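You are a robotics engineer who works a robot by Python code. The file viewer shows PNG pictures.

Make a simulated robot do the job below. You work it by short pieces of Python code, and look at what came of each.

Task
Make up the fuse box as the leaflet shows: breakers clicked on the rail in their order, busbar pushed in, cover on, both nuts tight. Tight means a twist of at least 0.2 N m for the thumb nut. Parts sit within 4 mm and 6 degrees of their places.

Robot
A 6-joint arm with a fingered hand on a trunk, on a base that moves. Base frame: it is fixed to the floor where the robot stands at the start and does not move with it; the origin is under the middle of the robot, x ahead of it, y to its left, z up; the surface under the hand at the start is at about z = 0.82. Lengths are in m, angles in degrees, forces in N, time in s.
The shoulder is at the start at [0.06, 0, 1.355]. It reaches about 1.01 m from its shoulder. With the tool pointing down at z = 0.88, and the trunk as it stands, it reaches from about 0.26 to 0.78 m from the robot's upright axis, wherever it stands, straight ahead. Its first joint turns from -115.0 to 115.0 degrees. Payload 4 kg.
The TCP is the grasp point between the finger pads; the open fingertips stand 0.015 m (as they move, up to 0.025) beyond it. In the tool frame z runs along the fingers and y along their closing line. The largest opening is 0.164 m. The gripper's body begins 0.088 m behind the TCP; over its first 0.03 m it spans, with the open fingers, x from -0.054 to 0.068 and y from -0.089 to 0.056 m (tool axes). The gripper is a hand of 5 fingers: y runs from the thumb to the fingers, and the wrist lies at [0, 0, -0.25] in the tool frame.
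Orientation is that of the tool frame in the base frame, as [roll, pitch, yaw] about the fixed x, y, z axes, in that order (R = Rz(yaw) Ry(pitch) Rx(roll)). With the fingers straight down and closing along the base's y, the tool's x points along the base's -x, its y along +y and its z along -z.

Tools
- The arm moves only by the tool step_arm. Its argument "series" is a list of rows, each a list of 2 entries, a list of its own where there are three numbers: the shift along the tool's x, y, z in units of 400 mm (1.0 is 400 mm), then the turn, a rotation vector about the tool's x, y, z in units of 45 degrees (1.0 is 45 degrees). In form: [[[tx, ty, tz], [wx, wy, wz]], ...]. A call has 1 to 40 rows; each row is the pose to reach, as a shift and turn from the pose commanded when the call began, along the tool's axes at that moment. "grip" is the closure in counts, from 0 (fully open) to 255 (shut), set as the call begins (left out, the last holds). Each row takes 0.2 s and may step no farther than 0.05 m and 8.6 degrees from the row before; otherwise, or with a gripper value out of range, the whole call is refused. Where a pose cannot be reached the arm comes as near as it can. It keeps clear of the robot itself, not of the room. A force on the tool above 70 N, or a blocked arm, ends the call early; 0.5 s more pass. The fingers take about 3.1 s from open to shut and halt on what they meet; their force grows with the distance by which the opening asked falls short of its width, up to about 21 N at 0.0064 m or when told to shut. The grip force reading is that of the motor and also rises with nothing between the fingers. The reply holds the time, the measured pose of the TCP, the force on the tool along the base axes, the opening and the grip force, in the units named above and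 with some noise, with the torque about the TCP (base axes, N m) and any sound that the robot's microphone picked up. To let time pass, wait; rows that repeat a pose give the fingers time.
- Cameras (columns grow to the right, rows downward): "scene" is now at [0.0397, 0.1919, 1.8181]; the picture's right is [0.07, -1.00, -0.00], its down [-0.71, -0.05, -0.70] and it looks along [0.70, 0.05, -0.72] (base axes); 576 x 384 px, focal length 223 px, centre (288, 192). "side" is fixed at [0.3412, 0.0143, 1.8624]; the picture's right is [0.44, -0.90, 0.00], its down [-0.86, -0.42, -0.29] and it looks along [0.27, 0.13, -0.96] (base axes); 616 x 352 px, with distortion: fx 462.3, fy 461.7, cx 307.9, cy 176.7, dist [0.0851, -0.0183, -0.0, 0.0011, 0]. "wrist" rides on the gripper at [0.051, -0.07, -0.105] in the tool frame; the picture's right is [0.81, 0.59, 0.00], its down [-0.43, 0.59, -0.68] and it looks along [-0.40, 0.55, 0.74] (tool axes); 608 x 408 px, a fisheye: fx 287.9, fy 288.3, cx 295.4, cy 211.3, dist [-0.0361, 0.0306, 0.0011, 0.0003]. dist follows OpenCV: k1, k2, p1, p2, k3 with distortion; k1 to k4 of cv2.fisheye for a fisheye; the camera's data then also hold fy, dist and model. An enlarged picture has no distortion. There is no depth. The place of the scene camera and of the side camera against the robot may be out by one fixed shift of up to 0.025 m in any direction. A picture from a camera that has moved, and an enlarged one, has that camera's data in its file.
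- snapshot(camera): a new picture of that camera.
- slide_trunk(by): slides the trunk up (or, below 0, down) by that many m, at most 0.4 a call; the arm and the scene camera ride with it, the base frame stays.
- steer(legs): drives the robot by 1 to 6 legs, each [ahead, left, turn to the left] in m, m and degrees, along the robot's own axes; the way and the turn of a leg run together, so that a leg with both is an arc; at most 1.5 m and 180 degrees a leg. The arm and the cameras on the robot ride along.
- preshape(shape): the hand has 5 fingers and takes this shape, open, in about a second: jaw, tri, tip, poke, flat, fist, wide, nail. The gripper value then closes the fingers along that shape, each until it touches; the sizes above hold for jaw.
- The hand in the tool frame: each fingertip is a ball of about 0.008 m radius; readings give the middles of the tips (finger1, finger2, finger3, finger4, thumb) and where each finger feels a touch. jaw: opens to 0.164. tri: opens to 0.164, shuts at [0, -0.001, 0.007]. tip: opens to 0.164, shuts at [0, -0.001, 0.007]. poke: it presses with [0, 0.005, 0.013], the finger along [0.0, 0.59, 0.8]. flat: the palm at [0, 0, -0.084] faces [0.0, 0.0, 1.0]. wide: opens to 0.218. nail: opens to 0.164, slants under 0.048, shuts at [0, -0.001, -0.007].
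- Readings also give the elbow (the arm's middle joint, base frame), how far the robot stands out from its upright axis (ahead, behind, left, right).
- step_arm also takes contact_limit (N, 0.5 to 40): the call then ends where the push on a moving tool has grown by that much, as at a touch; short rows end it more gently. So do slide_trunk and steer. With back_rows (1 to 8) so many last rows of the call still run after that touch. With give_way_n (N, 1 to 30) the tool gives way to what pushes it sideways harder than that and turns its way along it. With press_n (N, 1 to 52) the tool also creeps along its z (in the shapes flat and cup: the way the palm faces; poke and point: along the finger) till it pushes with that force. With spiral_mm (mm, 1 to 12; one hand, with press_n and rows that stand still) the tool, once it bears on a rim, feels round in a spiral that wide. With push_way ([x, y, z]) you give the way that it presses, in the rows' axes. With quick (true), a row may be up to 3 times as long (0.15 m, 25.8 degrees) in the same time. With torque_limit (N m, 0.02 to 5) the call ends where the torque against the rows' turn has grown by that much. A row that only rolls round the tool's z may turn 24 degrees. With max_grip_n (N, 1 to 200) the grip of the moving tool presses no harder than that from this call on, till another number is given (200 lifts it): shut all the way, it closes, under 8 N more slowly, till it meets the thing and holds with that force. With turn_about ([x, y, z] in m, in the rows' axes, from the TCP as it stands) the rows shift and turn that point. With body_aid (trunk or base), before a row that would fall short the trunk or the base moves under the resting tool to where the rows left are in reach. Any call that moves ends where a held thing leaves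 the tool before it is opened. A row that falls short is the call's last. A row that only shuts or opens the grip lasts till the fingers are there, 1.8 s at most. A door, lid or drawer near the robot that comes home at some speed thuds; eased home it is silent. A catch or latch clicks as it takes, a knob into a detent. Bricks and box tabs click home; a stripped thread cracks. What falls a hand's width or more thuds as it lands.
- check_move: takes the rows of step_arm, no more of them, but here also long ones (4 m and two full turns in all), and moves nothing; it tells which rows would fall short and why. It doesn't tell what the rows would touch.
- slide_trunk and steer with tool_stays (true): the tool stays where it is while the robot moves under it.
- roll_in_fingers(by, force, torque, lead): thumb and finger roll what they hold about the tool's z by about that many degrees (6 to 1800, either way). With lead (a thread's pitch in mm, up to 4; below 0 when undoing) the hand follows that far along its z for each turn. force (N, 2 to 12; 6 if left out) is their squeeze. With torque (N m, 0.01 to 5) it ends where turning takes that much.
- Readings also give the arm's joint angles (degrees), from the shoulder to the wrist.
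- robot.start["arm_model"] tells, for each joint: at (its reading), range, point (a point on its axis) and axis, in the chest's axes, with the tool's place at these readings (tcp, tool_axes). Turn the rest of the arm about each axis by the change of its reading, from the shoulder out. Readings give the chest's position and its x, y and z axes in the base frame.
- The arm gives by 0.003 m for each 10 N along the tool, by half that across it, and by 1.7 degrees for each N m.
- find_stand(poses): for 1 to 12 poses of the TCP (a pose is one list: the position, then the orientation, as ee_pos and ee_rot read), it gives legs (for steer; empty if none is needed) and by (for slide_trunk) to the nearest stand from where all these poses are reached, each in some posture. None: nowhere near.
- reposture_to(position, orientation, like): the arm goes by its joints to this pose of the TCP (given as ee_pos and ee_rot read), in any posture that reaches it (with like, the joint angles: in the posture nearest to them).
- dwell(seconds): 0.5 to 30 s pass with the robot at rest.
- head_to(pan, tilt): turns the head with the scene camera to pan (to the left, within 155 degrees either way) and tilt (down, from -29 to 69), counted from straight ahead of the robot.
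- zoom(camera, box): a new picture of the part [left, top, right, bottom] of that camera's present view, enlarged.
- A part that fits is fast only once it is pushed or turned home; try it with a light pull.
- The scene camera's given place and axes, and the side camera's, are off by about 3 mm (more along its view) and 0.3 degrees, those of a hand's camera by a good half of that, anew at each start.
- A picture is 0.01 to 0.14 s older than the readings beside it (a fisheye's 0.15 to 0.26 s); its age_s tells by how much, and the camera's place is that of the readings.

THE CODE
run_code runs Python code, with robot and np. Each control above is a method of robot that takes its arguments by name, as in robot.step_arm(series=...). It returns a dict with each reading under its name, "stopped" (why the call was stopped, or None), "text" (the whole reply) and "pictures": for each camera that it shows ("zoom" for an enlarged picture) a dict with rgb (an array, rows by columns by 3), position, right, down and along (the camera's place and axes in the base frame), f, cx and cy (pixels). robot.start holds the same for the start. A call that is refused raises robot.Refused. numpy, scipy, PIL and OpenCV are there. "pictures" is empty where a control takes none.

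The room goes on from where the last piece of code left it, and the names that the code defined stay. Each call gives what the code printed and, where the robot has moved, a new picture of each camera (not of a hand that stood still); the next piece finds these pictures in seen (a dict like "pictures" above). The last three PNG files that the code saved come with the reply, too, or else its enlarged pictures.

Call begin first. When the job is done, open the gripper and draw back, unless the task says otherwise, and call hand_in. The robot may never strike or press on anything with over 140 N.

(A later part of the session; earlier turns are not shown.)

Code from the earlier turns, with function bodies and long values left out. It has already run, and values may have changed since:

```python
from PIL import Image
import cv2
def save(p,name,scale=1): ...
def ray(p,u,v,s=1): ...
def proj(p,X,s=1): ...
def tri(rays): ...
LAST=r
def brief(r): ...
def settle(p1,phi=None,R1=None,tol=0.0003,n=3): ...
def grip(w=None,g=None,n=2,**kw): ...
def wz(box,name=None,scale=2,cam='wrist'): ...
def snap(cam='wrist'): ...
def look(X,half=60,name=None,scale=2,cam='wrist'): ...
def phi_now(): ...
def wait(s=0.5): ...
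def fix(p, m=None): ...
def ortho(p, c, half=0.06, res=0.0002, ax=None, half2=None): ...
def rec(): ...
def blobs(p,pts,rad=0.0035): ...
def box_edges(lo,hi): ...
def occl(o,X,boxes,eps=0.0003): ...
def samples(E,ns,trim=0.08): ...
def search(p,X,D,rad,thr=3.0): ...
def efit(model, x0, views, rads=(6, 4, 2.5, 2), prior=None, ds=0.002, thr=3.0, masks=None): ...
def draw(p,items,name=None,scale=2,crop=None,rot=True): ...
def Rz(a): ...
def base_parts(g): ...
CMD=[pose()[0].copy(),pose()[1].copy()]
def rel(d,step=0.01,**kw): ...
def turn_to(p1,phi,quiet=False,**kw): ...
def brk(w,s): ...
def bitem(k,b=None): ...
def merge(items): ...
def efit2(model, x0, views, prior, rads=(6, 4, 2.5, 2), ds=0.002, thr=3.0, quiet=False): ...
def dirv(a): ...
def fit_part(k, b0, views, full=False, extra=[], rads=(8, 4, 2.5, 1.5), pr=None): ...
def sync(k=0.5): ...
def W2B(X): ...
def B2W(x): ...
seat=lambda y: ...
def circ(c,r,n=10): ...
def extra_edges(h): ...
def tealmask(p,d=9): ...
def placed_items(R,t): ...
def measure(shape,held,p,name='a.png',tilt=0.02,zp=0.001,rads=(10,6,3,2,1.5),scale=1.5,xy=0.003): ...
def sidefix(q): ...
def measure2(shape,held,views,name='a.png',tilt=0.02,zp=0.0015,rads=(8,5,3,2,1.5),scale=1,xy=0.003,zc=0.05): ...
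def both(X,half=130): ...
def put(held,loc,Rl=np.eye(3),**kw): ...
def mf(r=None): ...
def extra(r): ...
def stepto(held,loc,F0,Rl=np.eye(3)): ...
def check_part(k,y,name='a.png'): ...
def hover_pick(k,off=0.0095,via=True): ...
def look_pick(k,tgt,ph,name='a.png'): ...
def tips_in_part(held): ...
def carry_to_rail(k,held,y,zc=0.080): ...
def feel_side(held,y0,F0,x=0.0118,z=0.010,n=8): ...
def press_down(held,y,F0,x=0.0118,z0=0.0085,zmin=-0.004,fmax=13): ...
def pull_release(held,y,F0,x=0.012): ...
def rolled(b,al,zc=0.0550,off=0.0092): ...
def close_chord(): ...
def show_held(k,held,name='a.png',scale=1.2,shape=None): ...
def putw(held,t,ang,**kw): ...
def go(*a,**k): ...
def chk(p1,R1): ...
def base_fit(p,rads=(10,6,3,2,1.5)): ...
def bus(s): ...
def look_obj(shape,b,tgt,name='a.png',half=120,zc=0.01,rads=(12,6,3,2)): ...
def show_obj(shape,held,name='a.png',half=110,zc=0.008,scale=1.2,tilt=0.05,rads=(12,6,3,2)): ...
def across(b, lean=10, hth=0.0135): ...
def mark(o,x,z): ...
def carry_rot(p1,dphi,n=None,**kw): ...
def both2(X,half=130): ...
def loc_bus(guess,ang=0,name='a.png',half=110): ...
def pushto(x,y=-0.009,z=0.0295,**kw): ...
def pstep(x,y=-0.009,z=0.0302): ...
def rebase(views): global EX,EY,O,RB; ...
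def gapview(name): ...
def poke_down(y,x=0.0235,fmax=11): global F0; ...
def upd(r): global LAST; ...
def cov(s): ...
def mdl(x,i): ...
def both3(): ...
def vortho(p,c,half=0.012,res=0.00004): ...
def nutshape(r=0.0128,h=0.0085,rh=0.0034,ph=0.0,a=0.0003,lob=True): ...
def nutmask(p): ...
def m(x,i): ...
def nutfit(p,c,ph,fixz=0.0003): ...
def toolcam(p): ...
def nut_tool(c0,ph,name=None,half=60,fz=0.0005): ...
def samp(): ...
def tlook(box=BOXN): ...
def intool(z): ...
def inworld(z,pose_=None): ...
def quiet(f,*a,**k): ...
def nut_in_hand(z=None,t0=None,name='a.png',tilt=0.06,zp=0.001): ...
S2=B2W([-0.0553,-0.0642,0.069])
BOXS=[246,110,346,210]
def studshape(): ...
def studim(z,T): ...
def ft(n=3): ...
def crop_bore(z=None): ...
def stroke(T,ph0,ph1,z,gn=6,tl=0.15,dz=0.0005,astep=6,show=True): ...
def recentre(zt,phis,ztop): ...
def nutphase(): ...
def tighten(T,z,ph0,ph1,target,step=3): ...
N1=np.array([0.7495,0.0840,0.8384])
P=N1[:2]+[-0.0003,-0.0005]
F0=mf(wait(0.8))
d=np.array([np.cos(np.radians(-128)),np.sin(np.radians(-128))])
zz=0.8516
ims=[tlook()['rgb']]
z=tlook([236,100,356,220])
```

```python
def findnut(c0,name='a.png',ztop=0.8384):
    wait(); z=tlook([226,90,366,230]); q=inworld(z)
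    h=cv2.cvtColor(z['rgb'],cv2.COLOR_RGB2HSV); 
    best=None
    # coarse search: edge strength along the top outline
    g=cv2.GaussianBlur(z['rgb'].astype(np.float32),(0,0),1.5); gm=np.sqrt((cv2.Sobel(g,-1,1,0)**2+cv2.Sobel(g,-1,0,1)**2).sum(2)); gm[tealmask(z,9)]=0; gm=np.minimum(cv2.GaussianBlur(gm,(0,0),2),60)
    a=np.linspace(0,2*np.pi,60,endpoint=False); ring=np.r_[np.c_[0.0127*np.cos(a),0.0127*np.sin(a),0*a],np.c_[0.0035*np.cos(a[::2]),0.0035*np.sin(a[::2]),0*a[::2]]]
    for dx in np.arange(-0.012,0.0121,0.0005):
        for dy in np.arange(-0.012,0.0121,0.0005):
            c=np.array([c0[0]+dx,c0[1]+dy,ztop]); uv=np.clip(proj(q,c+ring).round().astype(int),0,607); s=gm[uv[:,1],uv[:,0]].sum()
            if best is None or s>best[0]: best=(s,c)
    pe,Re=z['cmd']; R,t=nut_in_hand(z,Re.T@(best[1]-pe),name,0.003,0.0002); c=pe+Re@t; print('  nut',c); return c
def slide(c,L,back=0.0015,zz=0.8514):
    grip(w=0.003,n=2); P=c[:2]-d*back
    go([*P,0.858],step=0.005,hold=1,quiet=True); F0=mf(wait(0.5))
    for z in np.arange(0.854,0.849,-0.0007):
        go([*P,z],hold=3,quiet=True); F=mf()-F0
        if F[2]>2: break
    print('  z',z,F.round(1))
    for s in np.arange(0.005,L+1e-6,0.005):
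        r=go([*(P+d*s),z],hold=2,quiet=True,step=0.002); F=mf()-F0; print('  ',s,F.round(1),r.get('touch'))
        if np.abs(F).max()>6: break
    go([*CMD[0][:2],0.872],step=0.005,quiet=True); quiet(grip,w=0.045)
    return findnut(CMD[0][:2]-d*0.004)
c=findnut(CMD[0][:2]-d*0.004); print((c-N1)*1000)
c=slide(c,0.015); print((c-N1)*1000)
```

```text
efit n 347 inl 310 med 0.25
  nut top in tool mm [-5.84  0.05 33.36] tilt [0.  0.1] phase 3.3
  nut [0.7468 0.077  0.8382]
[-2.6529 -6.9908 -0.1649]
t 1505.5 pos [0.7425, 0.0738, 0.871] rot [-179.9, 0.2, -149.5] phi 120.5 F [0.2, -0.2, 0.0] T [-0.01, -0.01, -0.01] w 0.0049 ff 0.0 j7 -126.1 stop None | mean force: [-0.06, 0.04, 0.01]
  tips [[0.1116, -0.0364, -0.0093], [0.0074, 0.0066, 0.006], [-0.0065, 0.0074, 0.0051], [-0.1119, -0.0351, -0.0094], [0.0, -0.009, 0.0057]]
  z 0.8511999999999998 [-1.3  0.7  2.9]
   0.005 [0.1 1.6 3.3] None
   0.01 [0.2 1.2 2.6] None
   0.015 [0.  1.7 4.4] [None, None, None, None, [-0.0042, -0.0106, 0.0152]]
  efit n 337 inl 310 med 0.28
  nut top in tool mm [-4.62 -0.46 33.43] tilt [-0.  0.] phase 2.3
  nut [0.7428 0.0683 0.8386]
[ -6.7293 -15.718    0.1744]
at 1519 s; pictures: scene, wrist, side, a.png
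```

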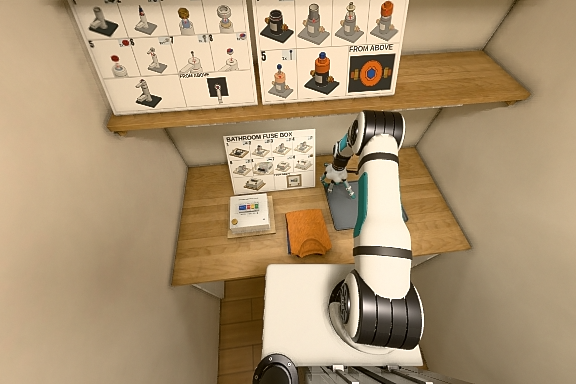

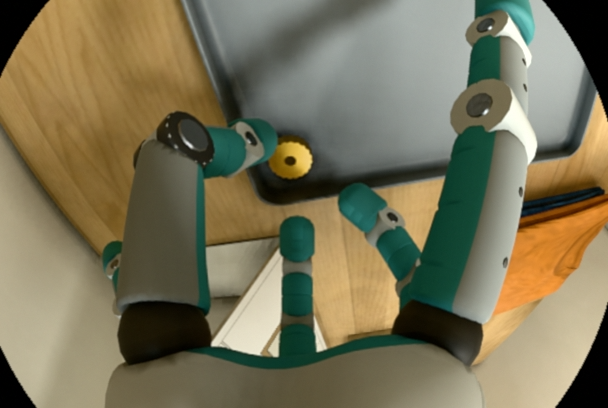

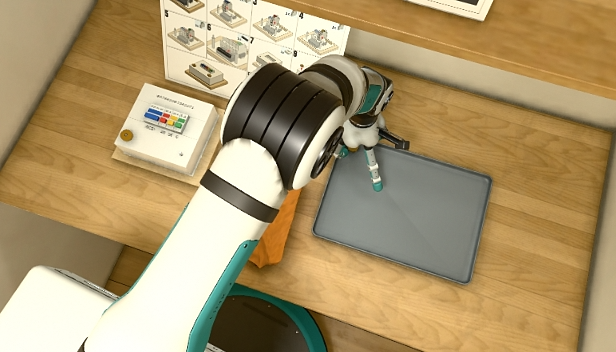

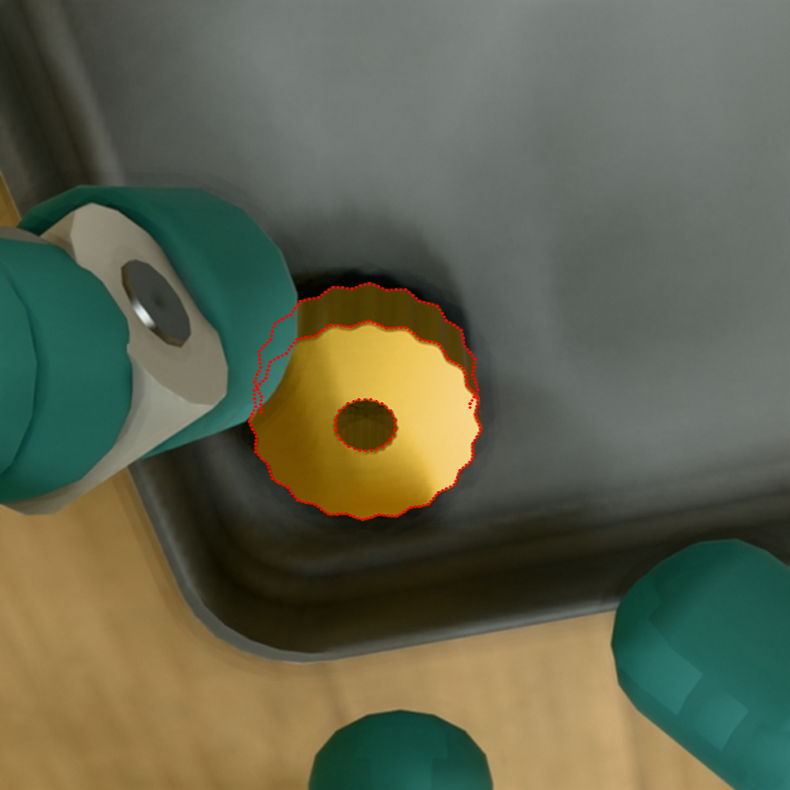

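```python
d=np.array([np.cos(np.radians(-142)),np.sin(np.radians(-142))])
for i in range(3):
    c=slide(c,0.015,back=0.001); print((c-N1)*1000)
```

```text
t 1521.7 pos [0.739, 0.0664, 0.8717] rot [-179.9, 0.2, -149.5] phi 120.5 F [-0.3, 0.3, -0.7] T [-0.02, 0.0, 0.02] w 0.0057 ff 9.9 j7 -126.8 stop None | mean force: [0.02, 0.06, -0.04]
  tips [[0.106, -0.0337, -0.0054], [0.0058, 0.0048, 0.0051], [-0.0068, 0.0038, 0.0044], [-0.104, -0.0341, -0.0028], [-0.0001, -0.007, 0.0042]]
  z 0.8511999999999998 [-0.2  1.1  2.2]
   0.005 [0.1 0.6 2.7] None
   0.01 [-0.1  0.4  2.1] None
   0.015 [0.4 1.  2. ] [None, None, [-0.0038, 0.0076, 0.0126], None, None]
  efit n 361 inl 322 med 0.24
  nut top in tool mm [-4.57  0.86 33.66] tilt [0.  0.1] phase 17.0
  nut [0.7353 0.0627 0.8383]
[-14.2385 -21.3082  -0.0626]
t 1537.2 pos [0.7319, 0.0585, 0.8713] rot [-179.9, 0.2, -149.5] phi 120.5 F [0.2, 0.1, 0.0] T [0.0, -0.02, 0.02] w 0.0041 ff 0.1 j7 -127.7 stop None | mean force: [-0.05, -0.02, -0.15]
  tips [[0.1136, -0.0364, -0.0112], [0.0066, 0.0088, 0.0071], [-0.0076, 0.0077, 0.0069], [-0.1111, -0.0355, -0.0091], [0.0003, -0.0093, 0.006]]
  z 0.8518999999999999 [ 0.  -0.1  2.6]
   0.005 [0.6 0.3 3. ] None
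   0.01 [1.  0.6 2.9] None
   0.015 [1.7 0.3 3.7] [None, None, None, None, [-0.0027, -0.0098, 0.0157]]
  efit n 354 inl 318 med 0.24
  nut top in tool mm [-3.41 -0.69 33.74] tilt [0.1 0.1] phase 15.5
  nut [0.7275 0.0552 0.8383]
[-21.9767 -28.8203  -0.1443]
t 1552.5 pos [0.7253, 0.0546, 0.8727] rot [-179.9, 0.2, -149.5] phi 120.5 F [0.2, -0.2, -0.6] T [0.0, 0.01, 0.01] w 0.0045 ff 0.0 j7 -128.3 stop None | mean force: [-0.11, 0.0, 0.01]
  tips [[0.1104, -0.0361, -0.0087], [0.0064, 0.0067, 0.0047], [-0.0053, 0.0061, 0.0059], [-0.1099, -0.0364, -0.0081], [0.0005, -0.0075, 0.0052]]
  z 0.8511999999999998 [-0.4  1.7  4.5]
   0.005 [0.4 0.6 3.2] [None, None, None, None, [0.0009, -0.0111, 0.0158]]
   0.01 [0.6 0.6 3.4] [None, None, None, None, [-0.0016, -0.0113, 0.0159]]
   0.015 [0.3 0.8 2.6] None
  efit n 372 inl 336 med 0.25
  nut top in tool mm [-5.74  1.68 33.51] tilt [0. 0.] phase 11.9
  nut [0.7206 0.0509 0.8385]
[-28.8832 -33.1122   0.0935]
at 1565 s; pictures: scene, wrist, side, a.png
```

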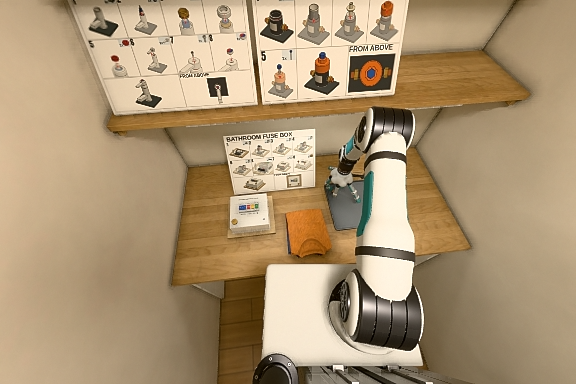

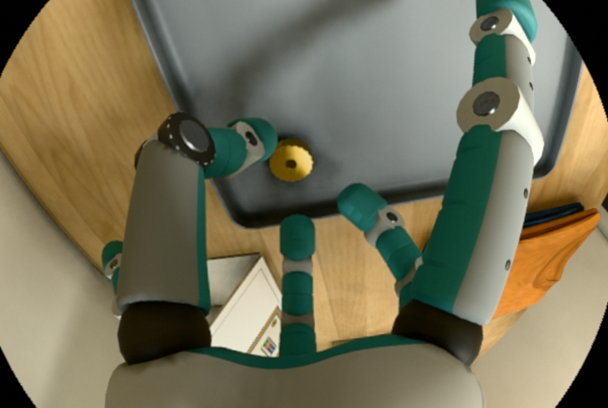

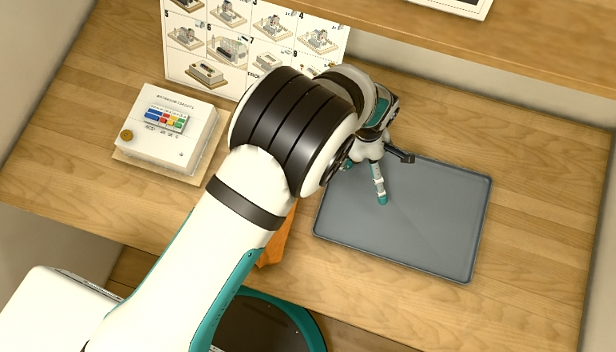

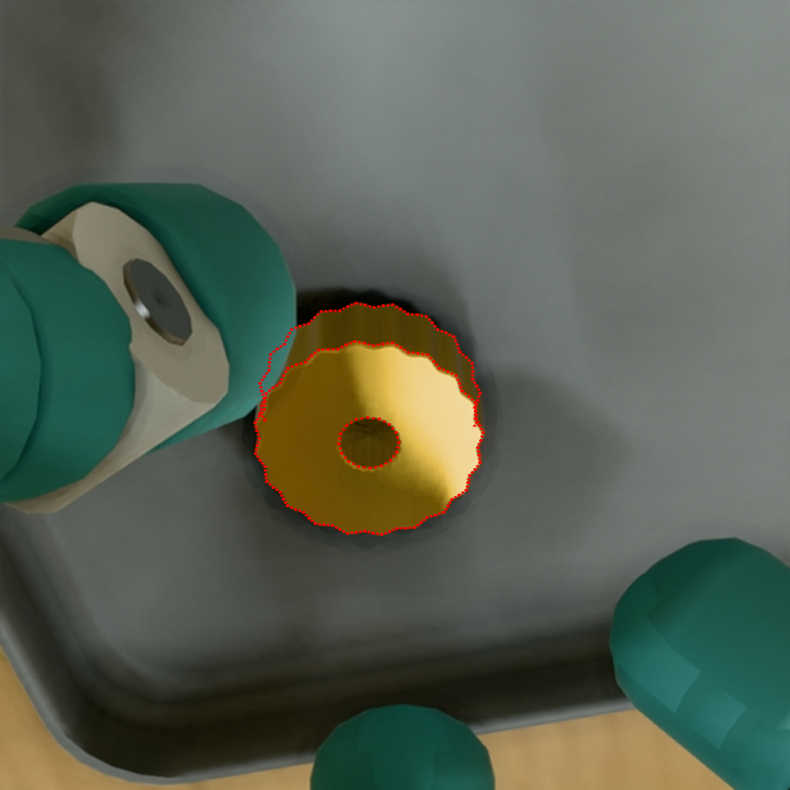

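```python
r=go([c[0],c[1],0.862],step=0.005,quiet=True,hold=1); r=grip(w=0.037)
X=recentre(0.856,(120,160,90,120),0.8384)
N1b=np.array([X[0],X[1],0.8384])
F0=mf(wait(0.5))
for z in (0.850,0.846,0.8435,0.8416):
    r=go([N1b[0],N1b[1],z],hold=3,quiet=True,step=0.003); F=mf()-F0; print(z,F.round(1),r.get('touch'))
    if np.abs(F).max()>1.3: raise RuntimeError('touch')
wait(); hn=nut_in_hand(name='a.png')
```

```text
t 1567.3 pos [0.7208, 0.0507, 0.863] rot [-179.9, 0.2, -149.5] phi 120.5 F [-0.8, -0.3, 0.0] T [0.0, 0.01, 0.0] w 0.0366 ff 0.1 j7 -128.7 stop None | mean force: [-0.22, -0.04, -0.01]
  tips [[0.1124, -0.037, -0.0105], [0.0151, 0.0205, 0.0071], [-0.0146, 0.0213, 0.0071], [-0.1108, -0.0359, -0.0093], [-0.0006, -0.0259, 0.0057]]
   120 [ 1.21 -0.57 18.19] [0.7199 0.0498 0.8378]
   160 [ 0.87  0.21 17.98] [0.7201 0.0501 0.838 ]
   90 [ 0.66 -0.14 17.34] [0.72   0.0507 0.8387]
   120 [ 0.33 -0.22 17.55] [0.7204 0.0505 0.8385]
  nut top [0.7201 0.0505 0.838 ] [0.7, 0.27, 0.59, 0.47]
0.85 [-0.2  0.6  0.5] None
0.846 [0.1 0.6 0.5] None
0.8435 [-0.2 -0.1  0.4] None
0.8416 [-0.3  0.4  0.8] None
  efit n 410 inl 337 med 0.62
  nut top in tool mm [-0.11 -0.97  3.16] tilt [0.8 1.8] phase 11.4
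at 1581 s; pictures: scene, wrist, side, a.png
```

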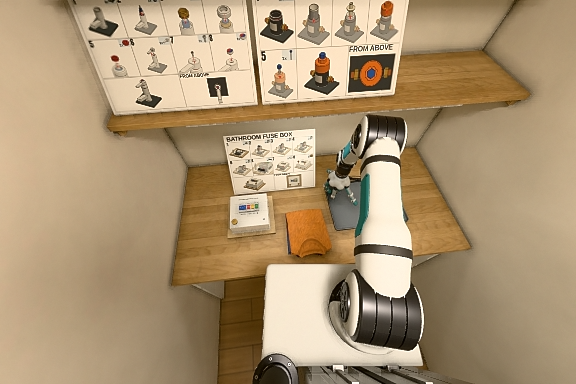

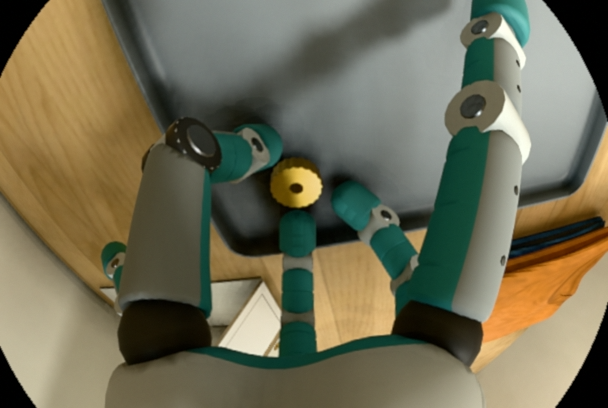

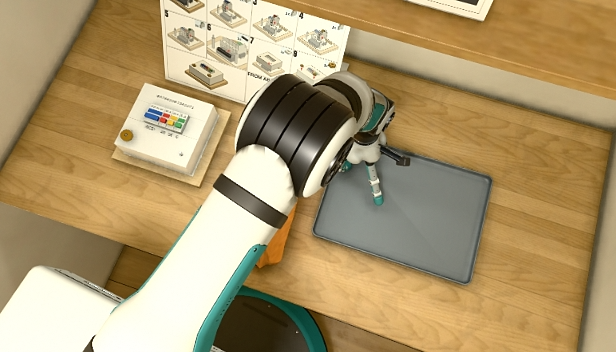

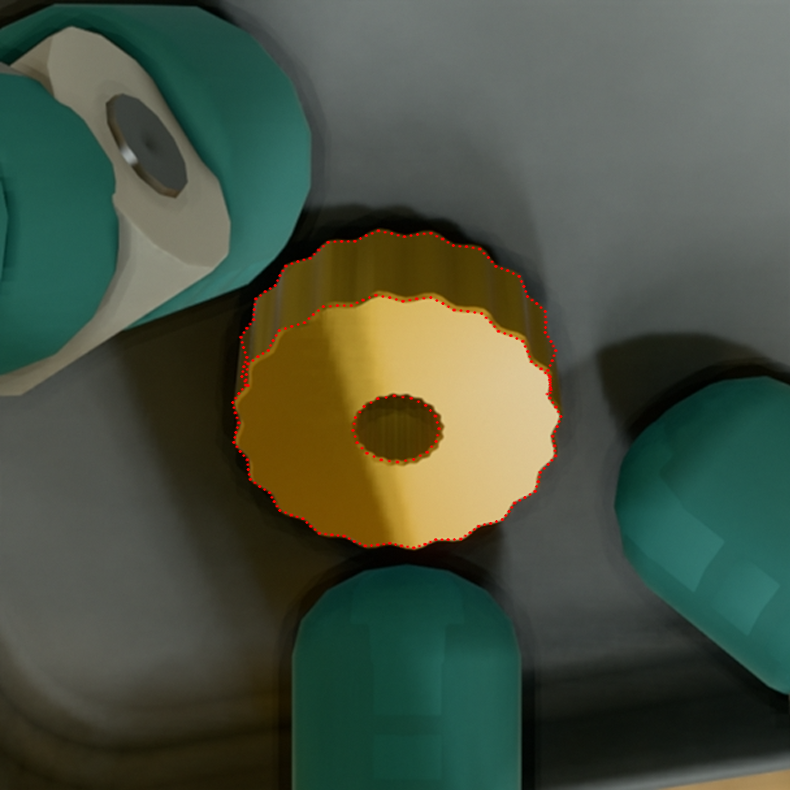

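```python
r=go(CMD[0]+CMD[1]@np.array([-0.0003,-0.0006,0.0003]),hold=2,quiet=True)
r=grip(g=255,n=6,max_grip_n=6); wait()
hn=nut_in_hand(name=None)
r=rel([0,0,0.045],step=0.006,quiet=True); wait(); brief(LAST)
hn=nut_in_hand()
```

```text
t 1583.9 pos [0.7217, 0.0498, 0.8425] rot [179.7, 0.3, -150.0] phi 120.0 F [-0.1, -0.5, 0.4] T [0.01, 0.01, -0.02] w 0.0206 ff 5.8 j7 -129.0 stop None | mean force: [-0.16, 0.17, 0.34] | touch: [-, [0.0081, 0.0097, 0.0067], [-0.0074, 0.0093, 0.0071], -, [0.0001, -0.012, 0.0064]]
  tips [[0.0904, -0.0295, 0.0041], [0.0109, 0.0152, 0.007], [-0.0104, 0.015, 0.0056], [-0.0971, -0.031, 0.0022], [-0.0002, -0.0182, 0.0061]]
  efit n 265 inl 230 med 0.28
  nut top in tool mm [ 0.66 -0.65  2.59] tilt [-0.4  0. ] phase 11.2
t 1587.0 pos [0.7218, 0.0494, 0.8859] rot [179.7, 0.3, -150.0] phi 120.0 F [0.4, -0.1, -0.8] T [0.01, -0.01, 0.0] w 0.0212 ff 5.3 j7 -128.9 stop None | mean force: [0.09, 0.13, -0.28] | touch: [-, [0.007, 0.0104, 0.0066], [-0.0076, 0.0105, 0.0072], -, [0.0, -0.0119, 0.0059]]
  efit n 269 inl 223 med 0.50
  nut top in tool mm [ 0.4  -0.33  2.35] tilt [1.5 2.1] phase 11.2
at 1587 s; pictures: scene, wrist, side, a.png
```

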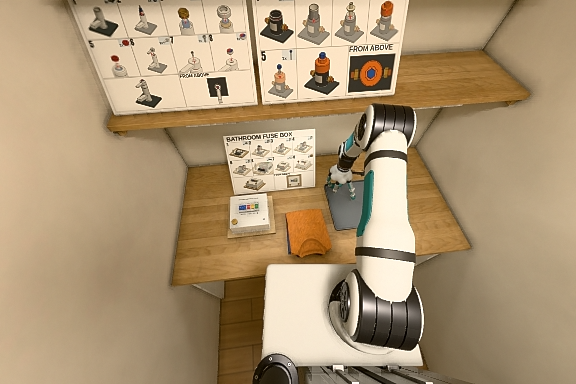

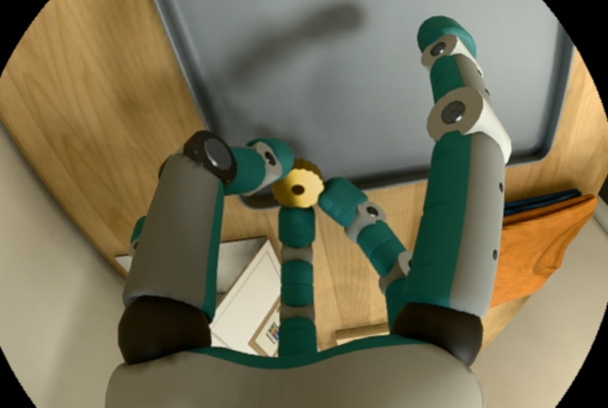

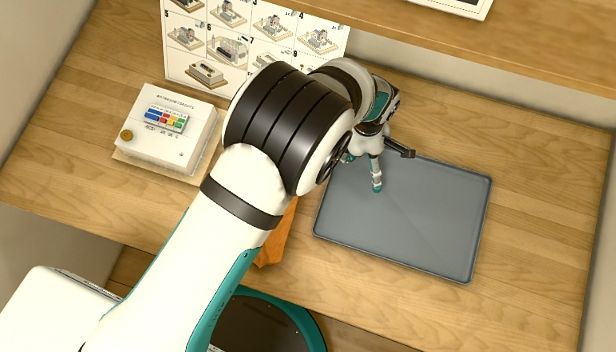

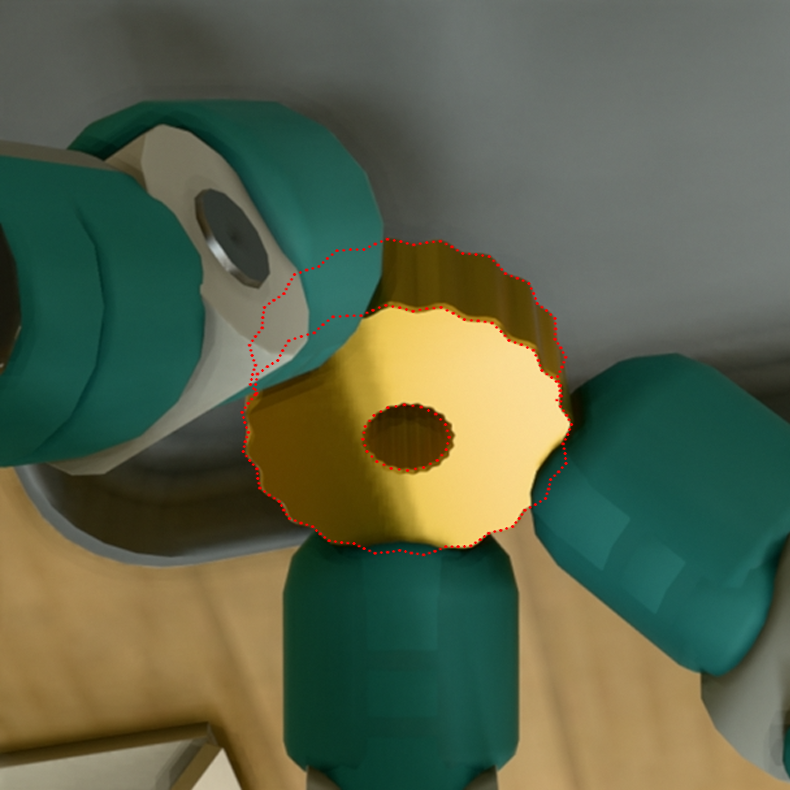

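```python
r=go([0.60,0.02,0.93],quiet=True,step=0.02)
r=go([0.55,0.10,0.97],phi=112,quiet=True,step=0.02)
r=go([S2[0],S2[1],0.97],quiet=True,step=0.025)
r=go([S2[0],S2[1],0.948],quiet=True,step=0.008,hold=1); wait(); print(sync(0.0)); brief(LAST)
hn=nut_in_hand(name=None)
zs=[]
for a in (112,60,8):
    r=go([S2[0],S2[1],0.948],phi=a,quiet=True,hold=1); wait(); zs.append(tlook(BOXS))
Image.fromarray(np.hstack([draw(inworld(z),[((*studshape(),np.eye(3),S2),(255,0,0)),((circ([0,0,-0.0127],0.0042,16),[],np.eye(3),S2),(0,0,255))],scale=1) for z in zs])).save('a.png')
```

```text
[-1.4  0.5  0.5]
t 1595.0 pos [0.5347, 0.3987, 0.9483] rot [179.9, 0.2, -157.8] phi 112.2 F [-0.1, -0.2, -0.2] T [-0.01, 0.05, 0.0] w 0.0224 ff 3.9 j7 -77.7 stop None | mean force: [0.1, 0.02, -0.44] | touch: [-, [0.0061, 0.0098, 0.0071], [-0.0073, 0.01, 0.0073], -, [0.0002, -0.0127, 0.0058]]
  efit n 231 inl 220 med 0.21
  nut top in tool mm [0.45 0.09 2.86] tilt [2.4 0.5] phase 10.6
at 1601 s; pictures: scene, wrist, side, a.png
```

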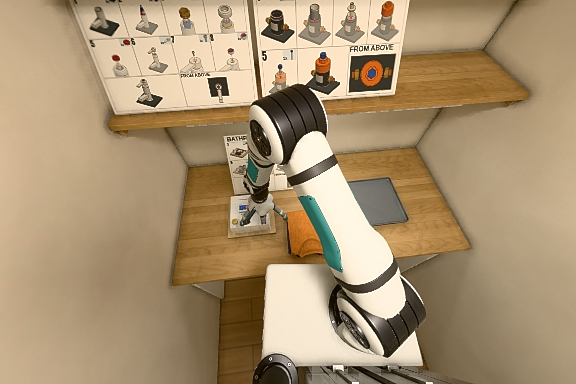

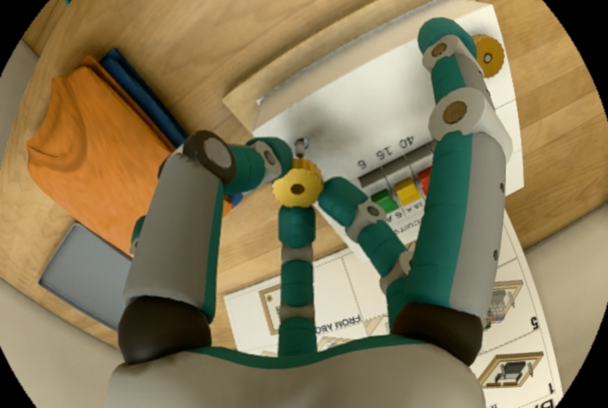

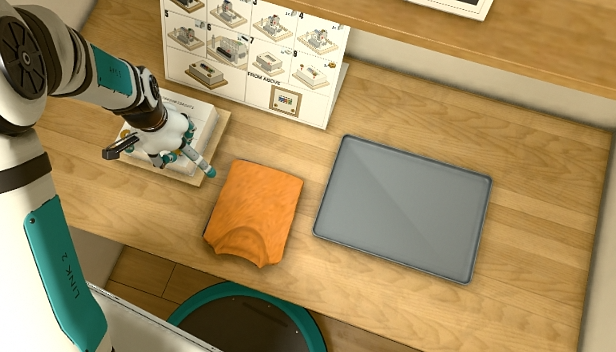

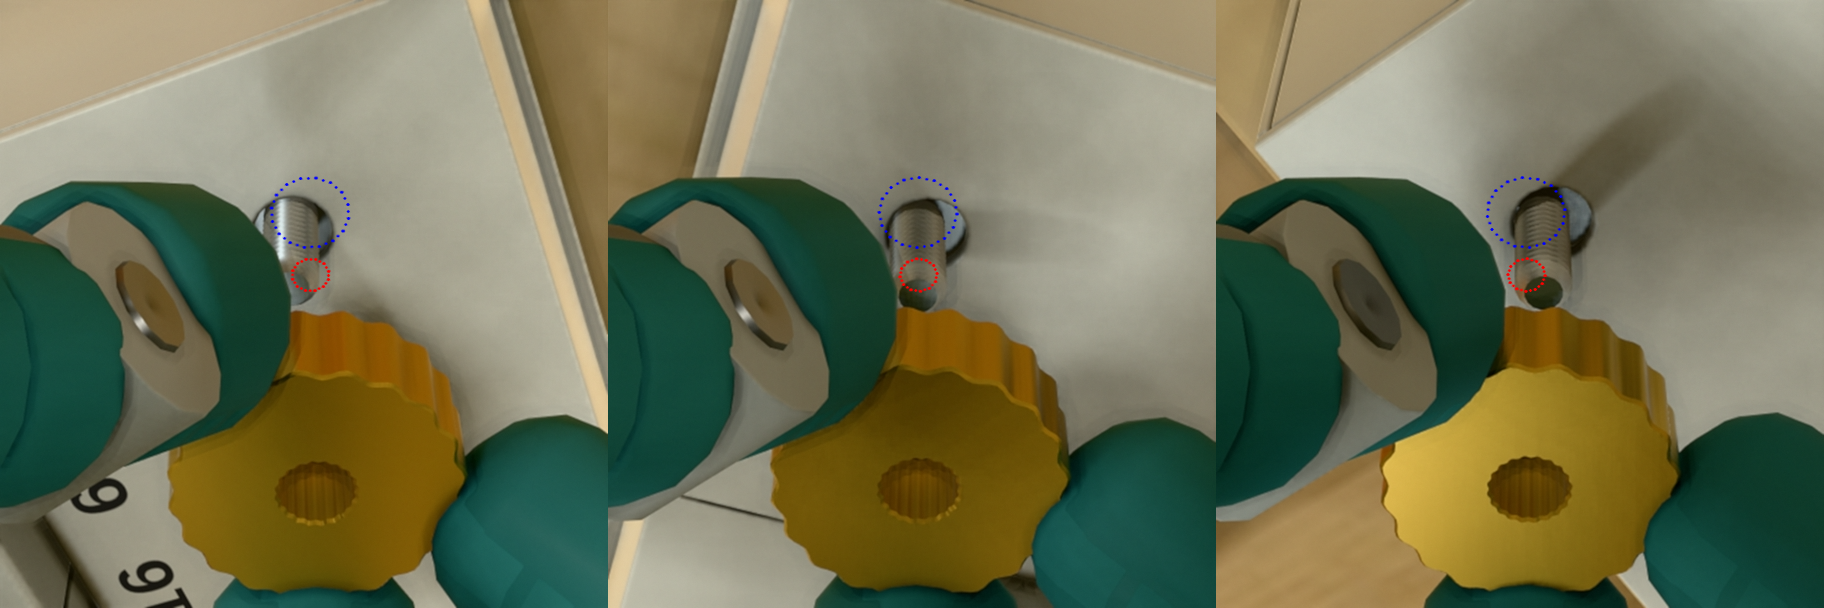

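```python
X,res=tri([ray(inworld(z),*uv) for z,uv in zip(zs,[(293,288),(310,295),(328,293)])]); print(X,(X-S2)*1000,res)
T2=X.copy(); zs=[]
for a in (8,60,112):
    r=go([T2[0],T2[1],0.948],phi=a,quiet=True,hold=1); wait(); zs.append(tlook(BOXS)); print(LAST['ee_pos'],LAST['ee_rot'])
Image.fromarray(np.hstack([studim(z,T2) for z in zs])).save('a.png')
hn=nut_in_hand(name='b.png')
```

```text
[0.5372 0.3991 0.9099] [2.0797 0.8074 0.6333] [0.12, 0.21, 0.31]
[0.5368, 0.3986, 0.9473] [179.9, 0.1, 98.3]
[0.5363, 0.3983, 0.9474] [-180.0, 0.1, 150.3]
[0.5362, 0.3988, 0.9469] [180.0, 0.0, -157.8]
  efit n 246 inl 206 med 0.47
  nut top in tool mm [ 0.51 -0.4   2.72] tilt [0.4 2.3] phase 9.6
at 1607 s; pictures: scene, wrist, side, a.png, b.png
```

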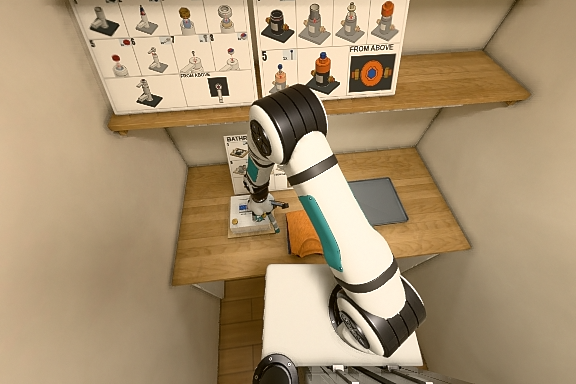

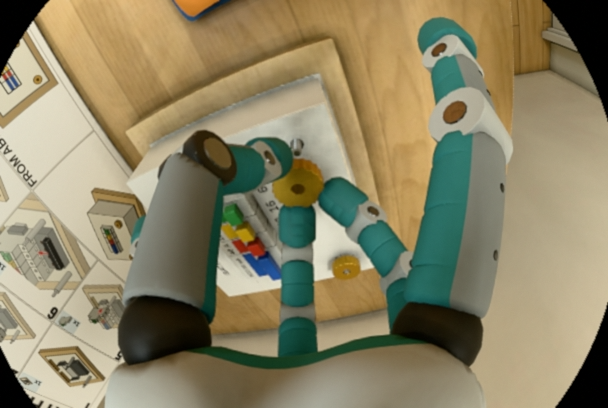

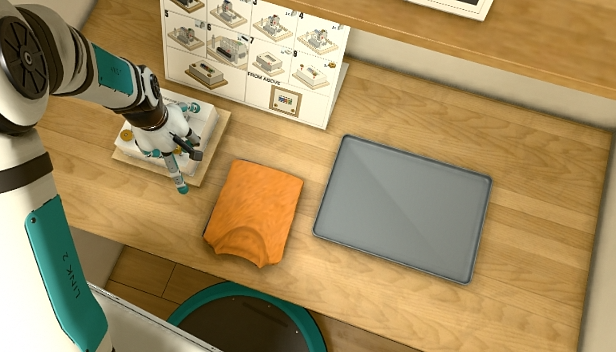

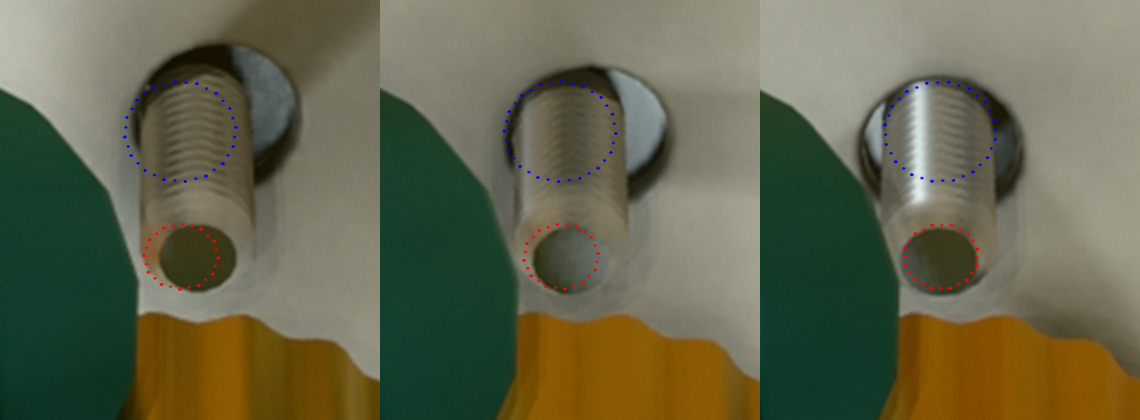

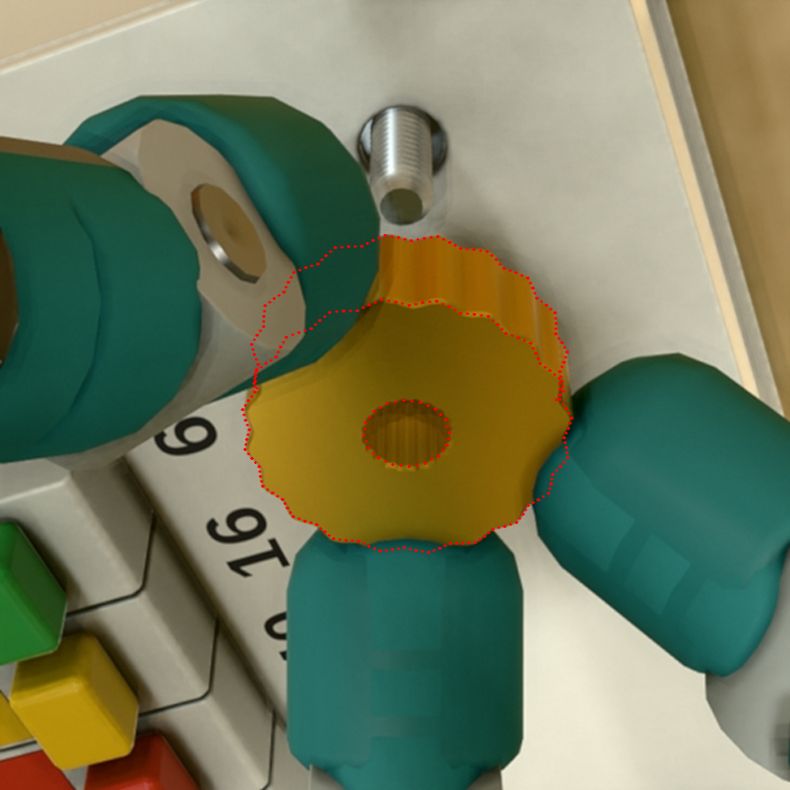

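```python
T2=T2+[0.0001,0.0006,0]
off=-CMD[1]@np.array([0.0007,-0.0005,0])
r=go([T2[0]+off[0],T2[1]+off[1],0.930],step=0.004,hold=1,quiet=True)
F0=mf(wait(1.0)); print(F0)
for z in np.arange(0.927,0.913,-0.001):
    r=go([T2[0]+off[0],T2[1]+off[1],z],hold=4,quiet=True); F=mf()-F0; print(round(z,4),r['ee_pos'],F.round(1),r['ft_torque'],r['gripper_width'])
    if np.abs(F).max()>1.5: break
hn=nut_in_hand()
```

```text
[-0.15  0.22 -0.55]
0.927 [0.535, 0.399, 0.9278] [ 0.1 -0.1  0.1] [-0.01, 0.02, -0.02] 0.0227
0.926 [0.5374, 0.3979, 0.9265] [-0.1 -0.3  0.1] [0.02, 0.01, -0.01] 0.0227
0.925 [0.5365, 0.4007, 0.9274] [ 0.2 -0.5  0.6] [-0.03, -0.01, 0.01] 0.0222
0.924 [0.5375, 0.4005, 0.9252] [-0. -1.  2.] [-0.02, -0.03, -0.01] 0.0222
  efit n 233 inl 224 med 0.23
  nut top in tool mm [ 0.7  -0.56  2.25] tilt [1.2 2. ] phase 10.7
at 1614 s; pictures: scene, wrist, side, a.png
```

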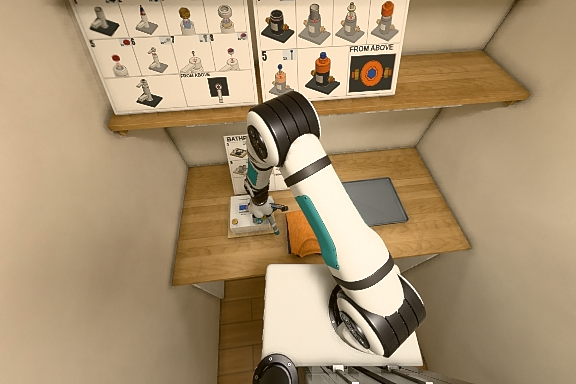

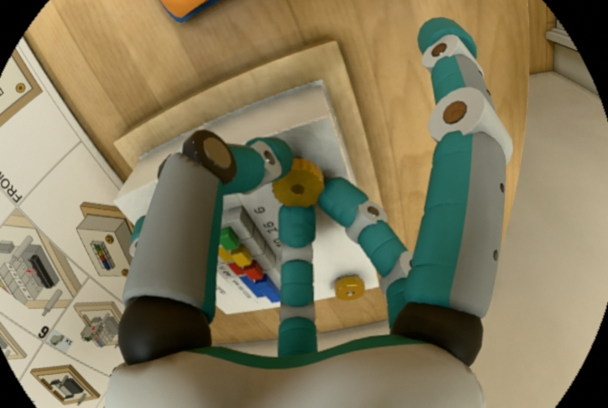

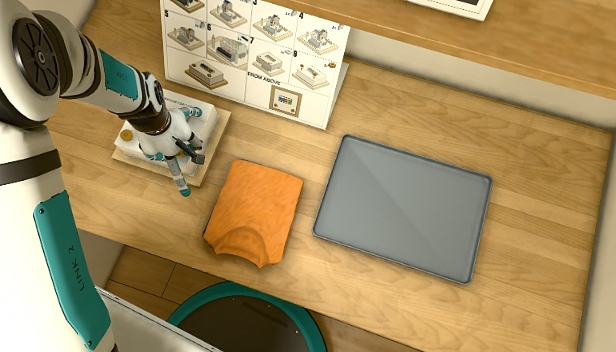

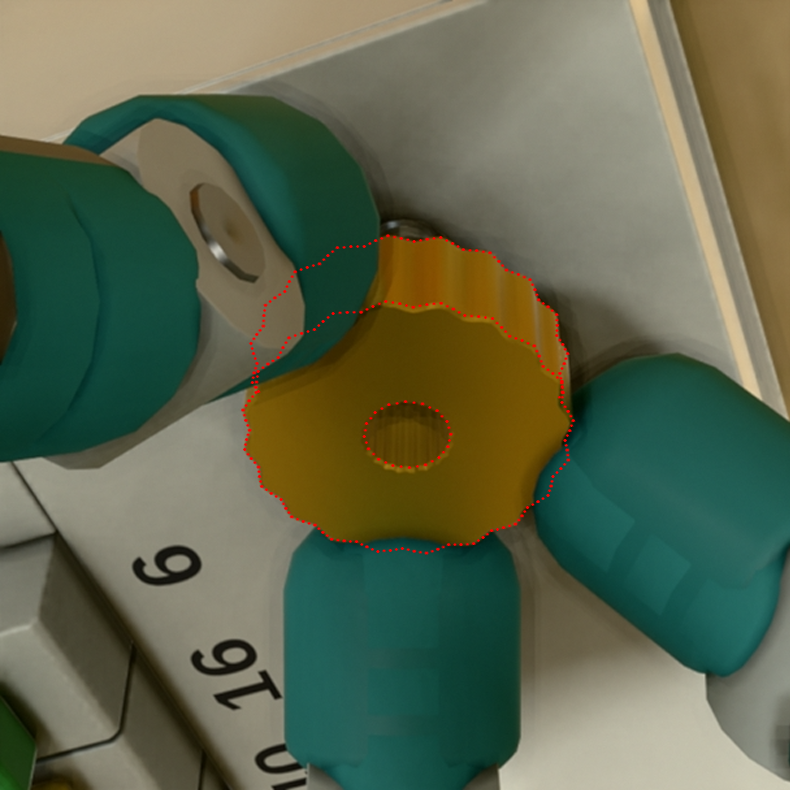

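```python
Pn=CMD[0].copy()
Pn[1]-=0.0007; r=go([Pn[0],Pn[1],0.9245],hold=4,quiet=True); print((mf()-F0).round(1))
z=0.9245
for i in range(22):
    F=mf()-F0
    if F[2]<1.3: z-=0.001
    elif np.linalg.norm(F[:2])>0.45: Pn[:2]+=F[:2]/np.linalg.norm(F[:2])*0.0004
    else: break
    if z<0.9135: break
    r=go([Pn[0],Pn[1],z],hold=5,quiet=True); print(((Pn-T2)[:2]*1000).round(1),round(z,4),r['ee_pos'],(mf()-F0).round(1))
hn=nut_in_hand()
```

```text
[ 0.3  0.2 -0.3]
[0.5 0. ] 0.9235 [0.5363, 0.3991, 0.9244] [0.  0.1 0.1]
[0.5 0. ] 0.9225 [0.5363, 0.3991, 0.9244] [-0.1 -0.3  0.3]
[0.5 0. ] 0.9215 [0.5364, 0.3993, 0.9209] [ 0.2 -0.   0.2]
[0.5 0. ] 0.9205 [0.5364, 0.3993, 0.9209] [ 0.2 -0.2  0.3]
[0.5 0. ] 0.9195 [0.5359, 0.3985, 0.9206] [ 0.  -0.4  0.1]
[0.5 0. ] 0.9185 [0.5355, 0.4003, 0.9195] [ 0.3 -0.1 -0.3]
[0.5 0. ] 0.9175 [0.5365, 0.3988, 0.9177] [ 1.  -0.8 -0.2]
[0.5 0. ] 0.9165 [0.5366, 0.399, 0.9173] [ 1.4 -2.5  0.2]
[0.5 0. ] 0.9155 [0.5354, 0.3998, 0.917] [ 0.6 -2.5  3.2]
[ 0.6 -0.4] 0.9155 [0.5353, 0.3996, 0.9169] [ 0.4 -1.9  2.9]
[ 0.6 -0.8] 0.9155 [0.5354, 0.3996, 0.9169] [-0.4 -1.6  3.4]
[ 0.5 -1.1] 0.9155 [0.5363, 0.3989, 0.9173] [-0.2  0.2  3.5]
  efit n 232 inl 202 med 0.28
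  nut top in tool mm [ 0.64 -0.19  2.06] tilt [0.8 0.6] phase 11.1
at 1630 s; pictures: scene, wrist, side, a.png
```

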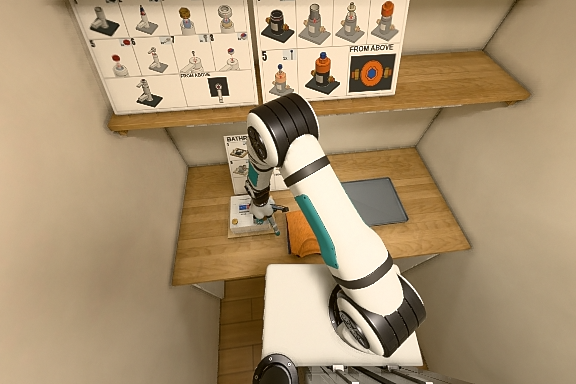

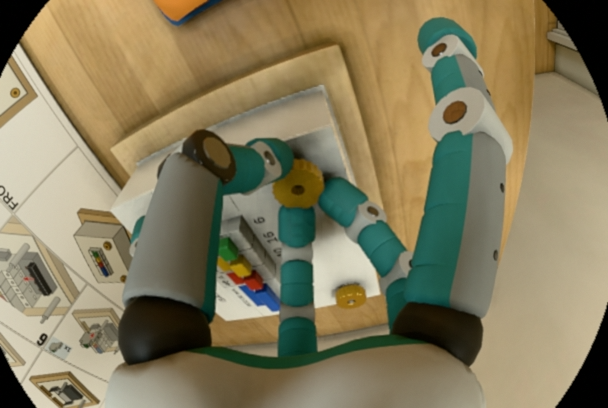

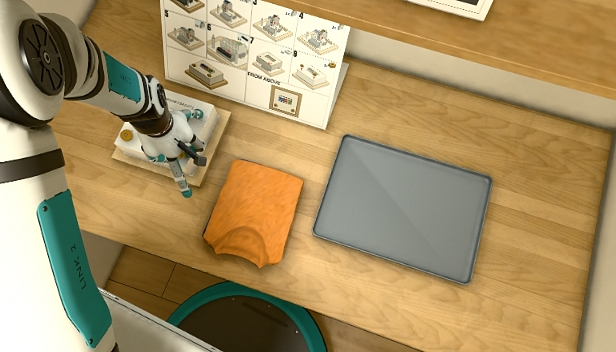

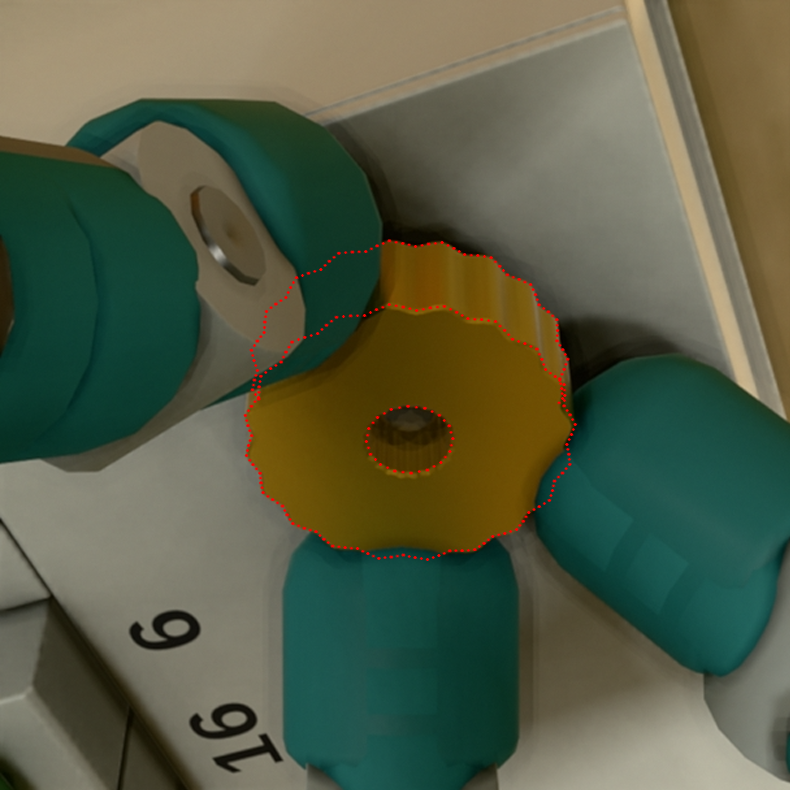

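```python
r=go([T2[0]+0.0002,T2[1]-0.0012,0.9153],phi=8,astep=5,torque_limit=0.15,hold=1)
print(ft()); crops=[crop_bore()]
r=grip(w=0.034)
X=recentre(0.9165,(8,60,112,60,8),0.9135); print((X-T2)*1000)
T2b=X.copy()
Image.fromarray(np.hstack(crops+[crop_bore()])).save('a.png')
```

```text
t 1635.0 pos [0.5376, 0.3983, 0.916] rot [179.9, -0.1, 98.1] phi 8.1 F [0.0, 0.1, 1.8] T [0.01, 0.03, 0.02] w 0.0235 ff 6.2 j7 25.6 stop None | touch: [-, [0.0072, 0.0106, 0.0064], [-0.0071, 0.01, 0.0066], -, [0.0003, -0.0121, 0.006]]
     meas-cmd mm [ 0.1 -0.2  0.7] [ 0.1 -0.1  0.1]
(array([0.3167, 0.0233, 2.5067]), array([-0.0033, -0.0033,  0.0367]))
t 1638.2 pos [0.5359, 0.3982, 0.9147] rot [180.0, -0.2, 98.3] phi 8.3 F [-0.2, 0.5, 0.6] T [-0.01, 0.0, 0.01] w 0.0349 ff 0.1 j7 25.4 stop None | mean force: [0.24, -0.08, 0.75]
  tips [[0.1104, -0.0355, -0.0104], [0.0136, 0.02, 0.0064], [-0.0149, 0.0194, 0.0058], [-0.1112, -0.0361, -0.0095], [0.0, -0.0249, 0.0069]]
   8 [ 1.14 -0.01  2.18] [0.5374 0.3996 0.9143]
   60 [1.3  0.66 1.87] [0.5367 0.3997 0.9146]
   112 [-0.13  0.45  2.94] [0.5375 0.3989 0.9136]
   60 [0.75 0.48 2.45] [0.5371 0.3993 0.9141]
   8 [ 1.56 -0.33  2.24] [0.537  0.4    0.9143]
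  nut top [0.5376 0.3996 0.9134] [0.38, 0.54, 0.41, 0.08, 0.09]
[ 0.309  -0.1032  3.4608]
at 1650 s; pictures: scene, wrist, side, a.png
```

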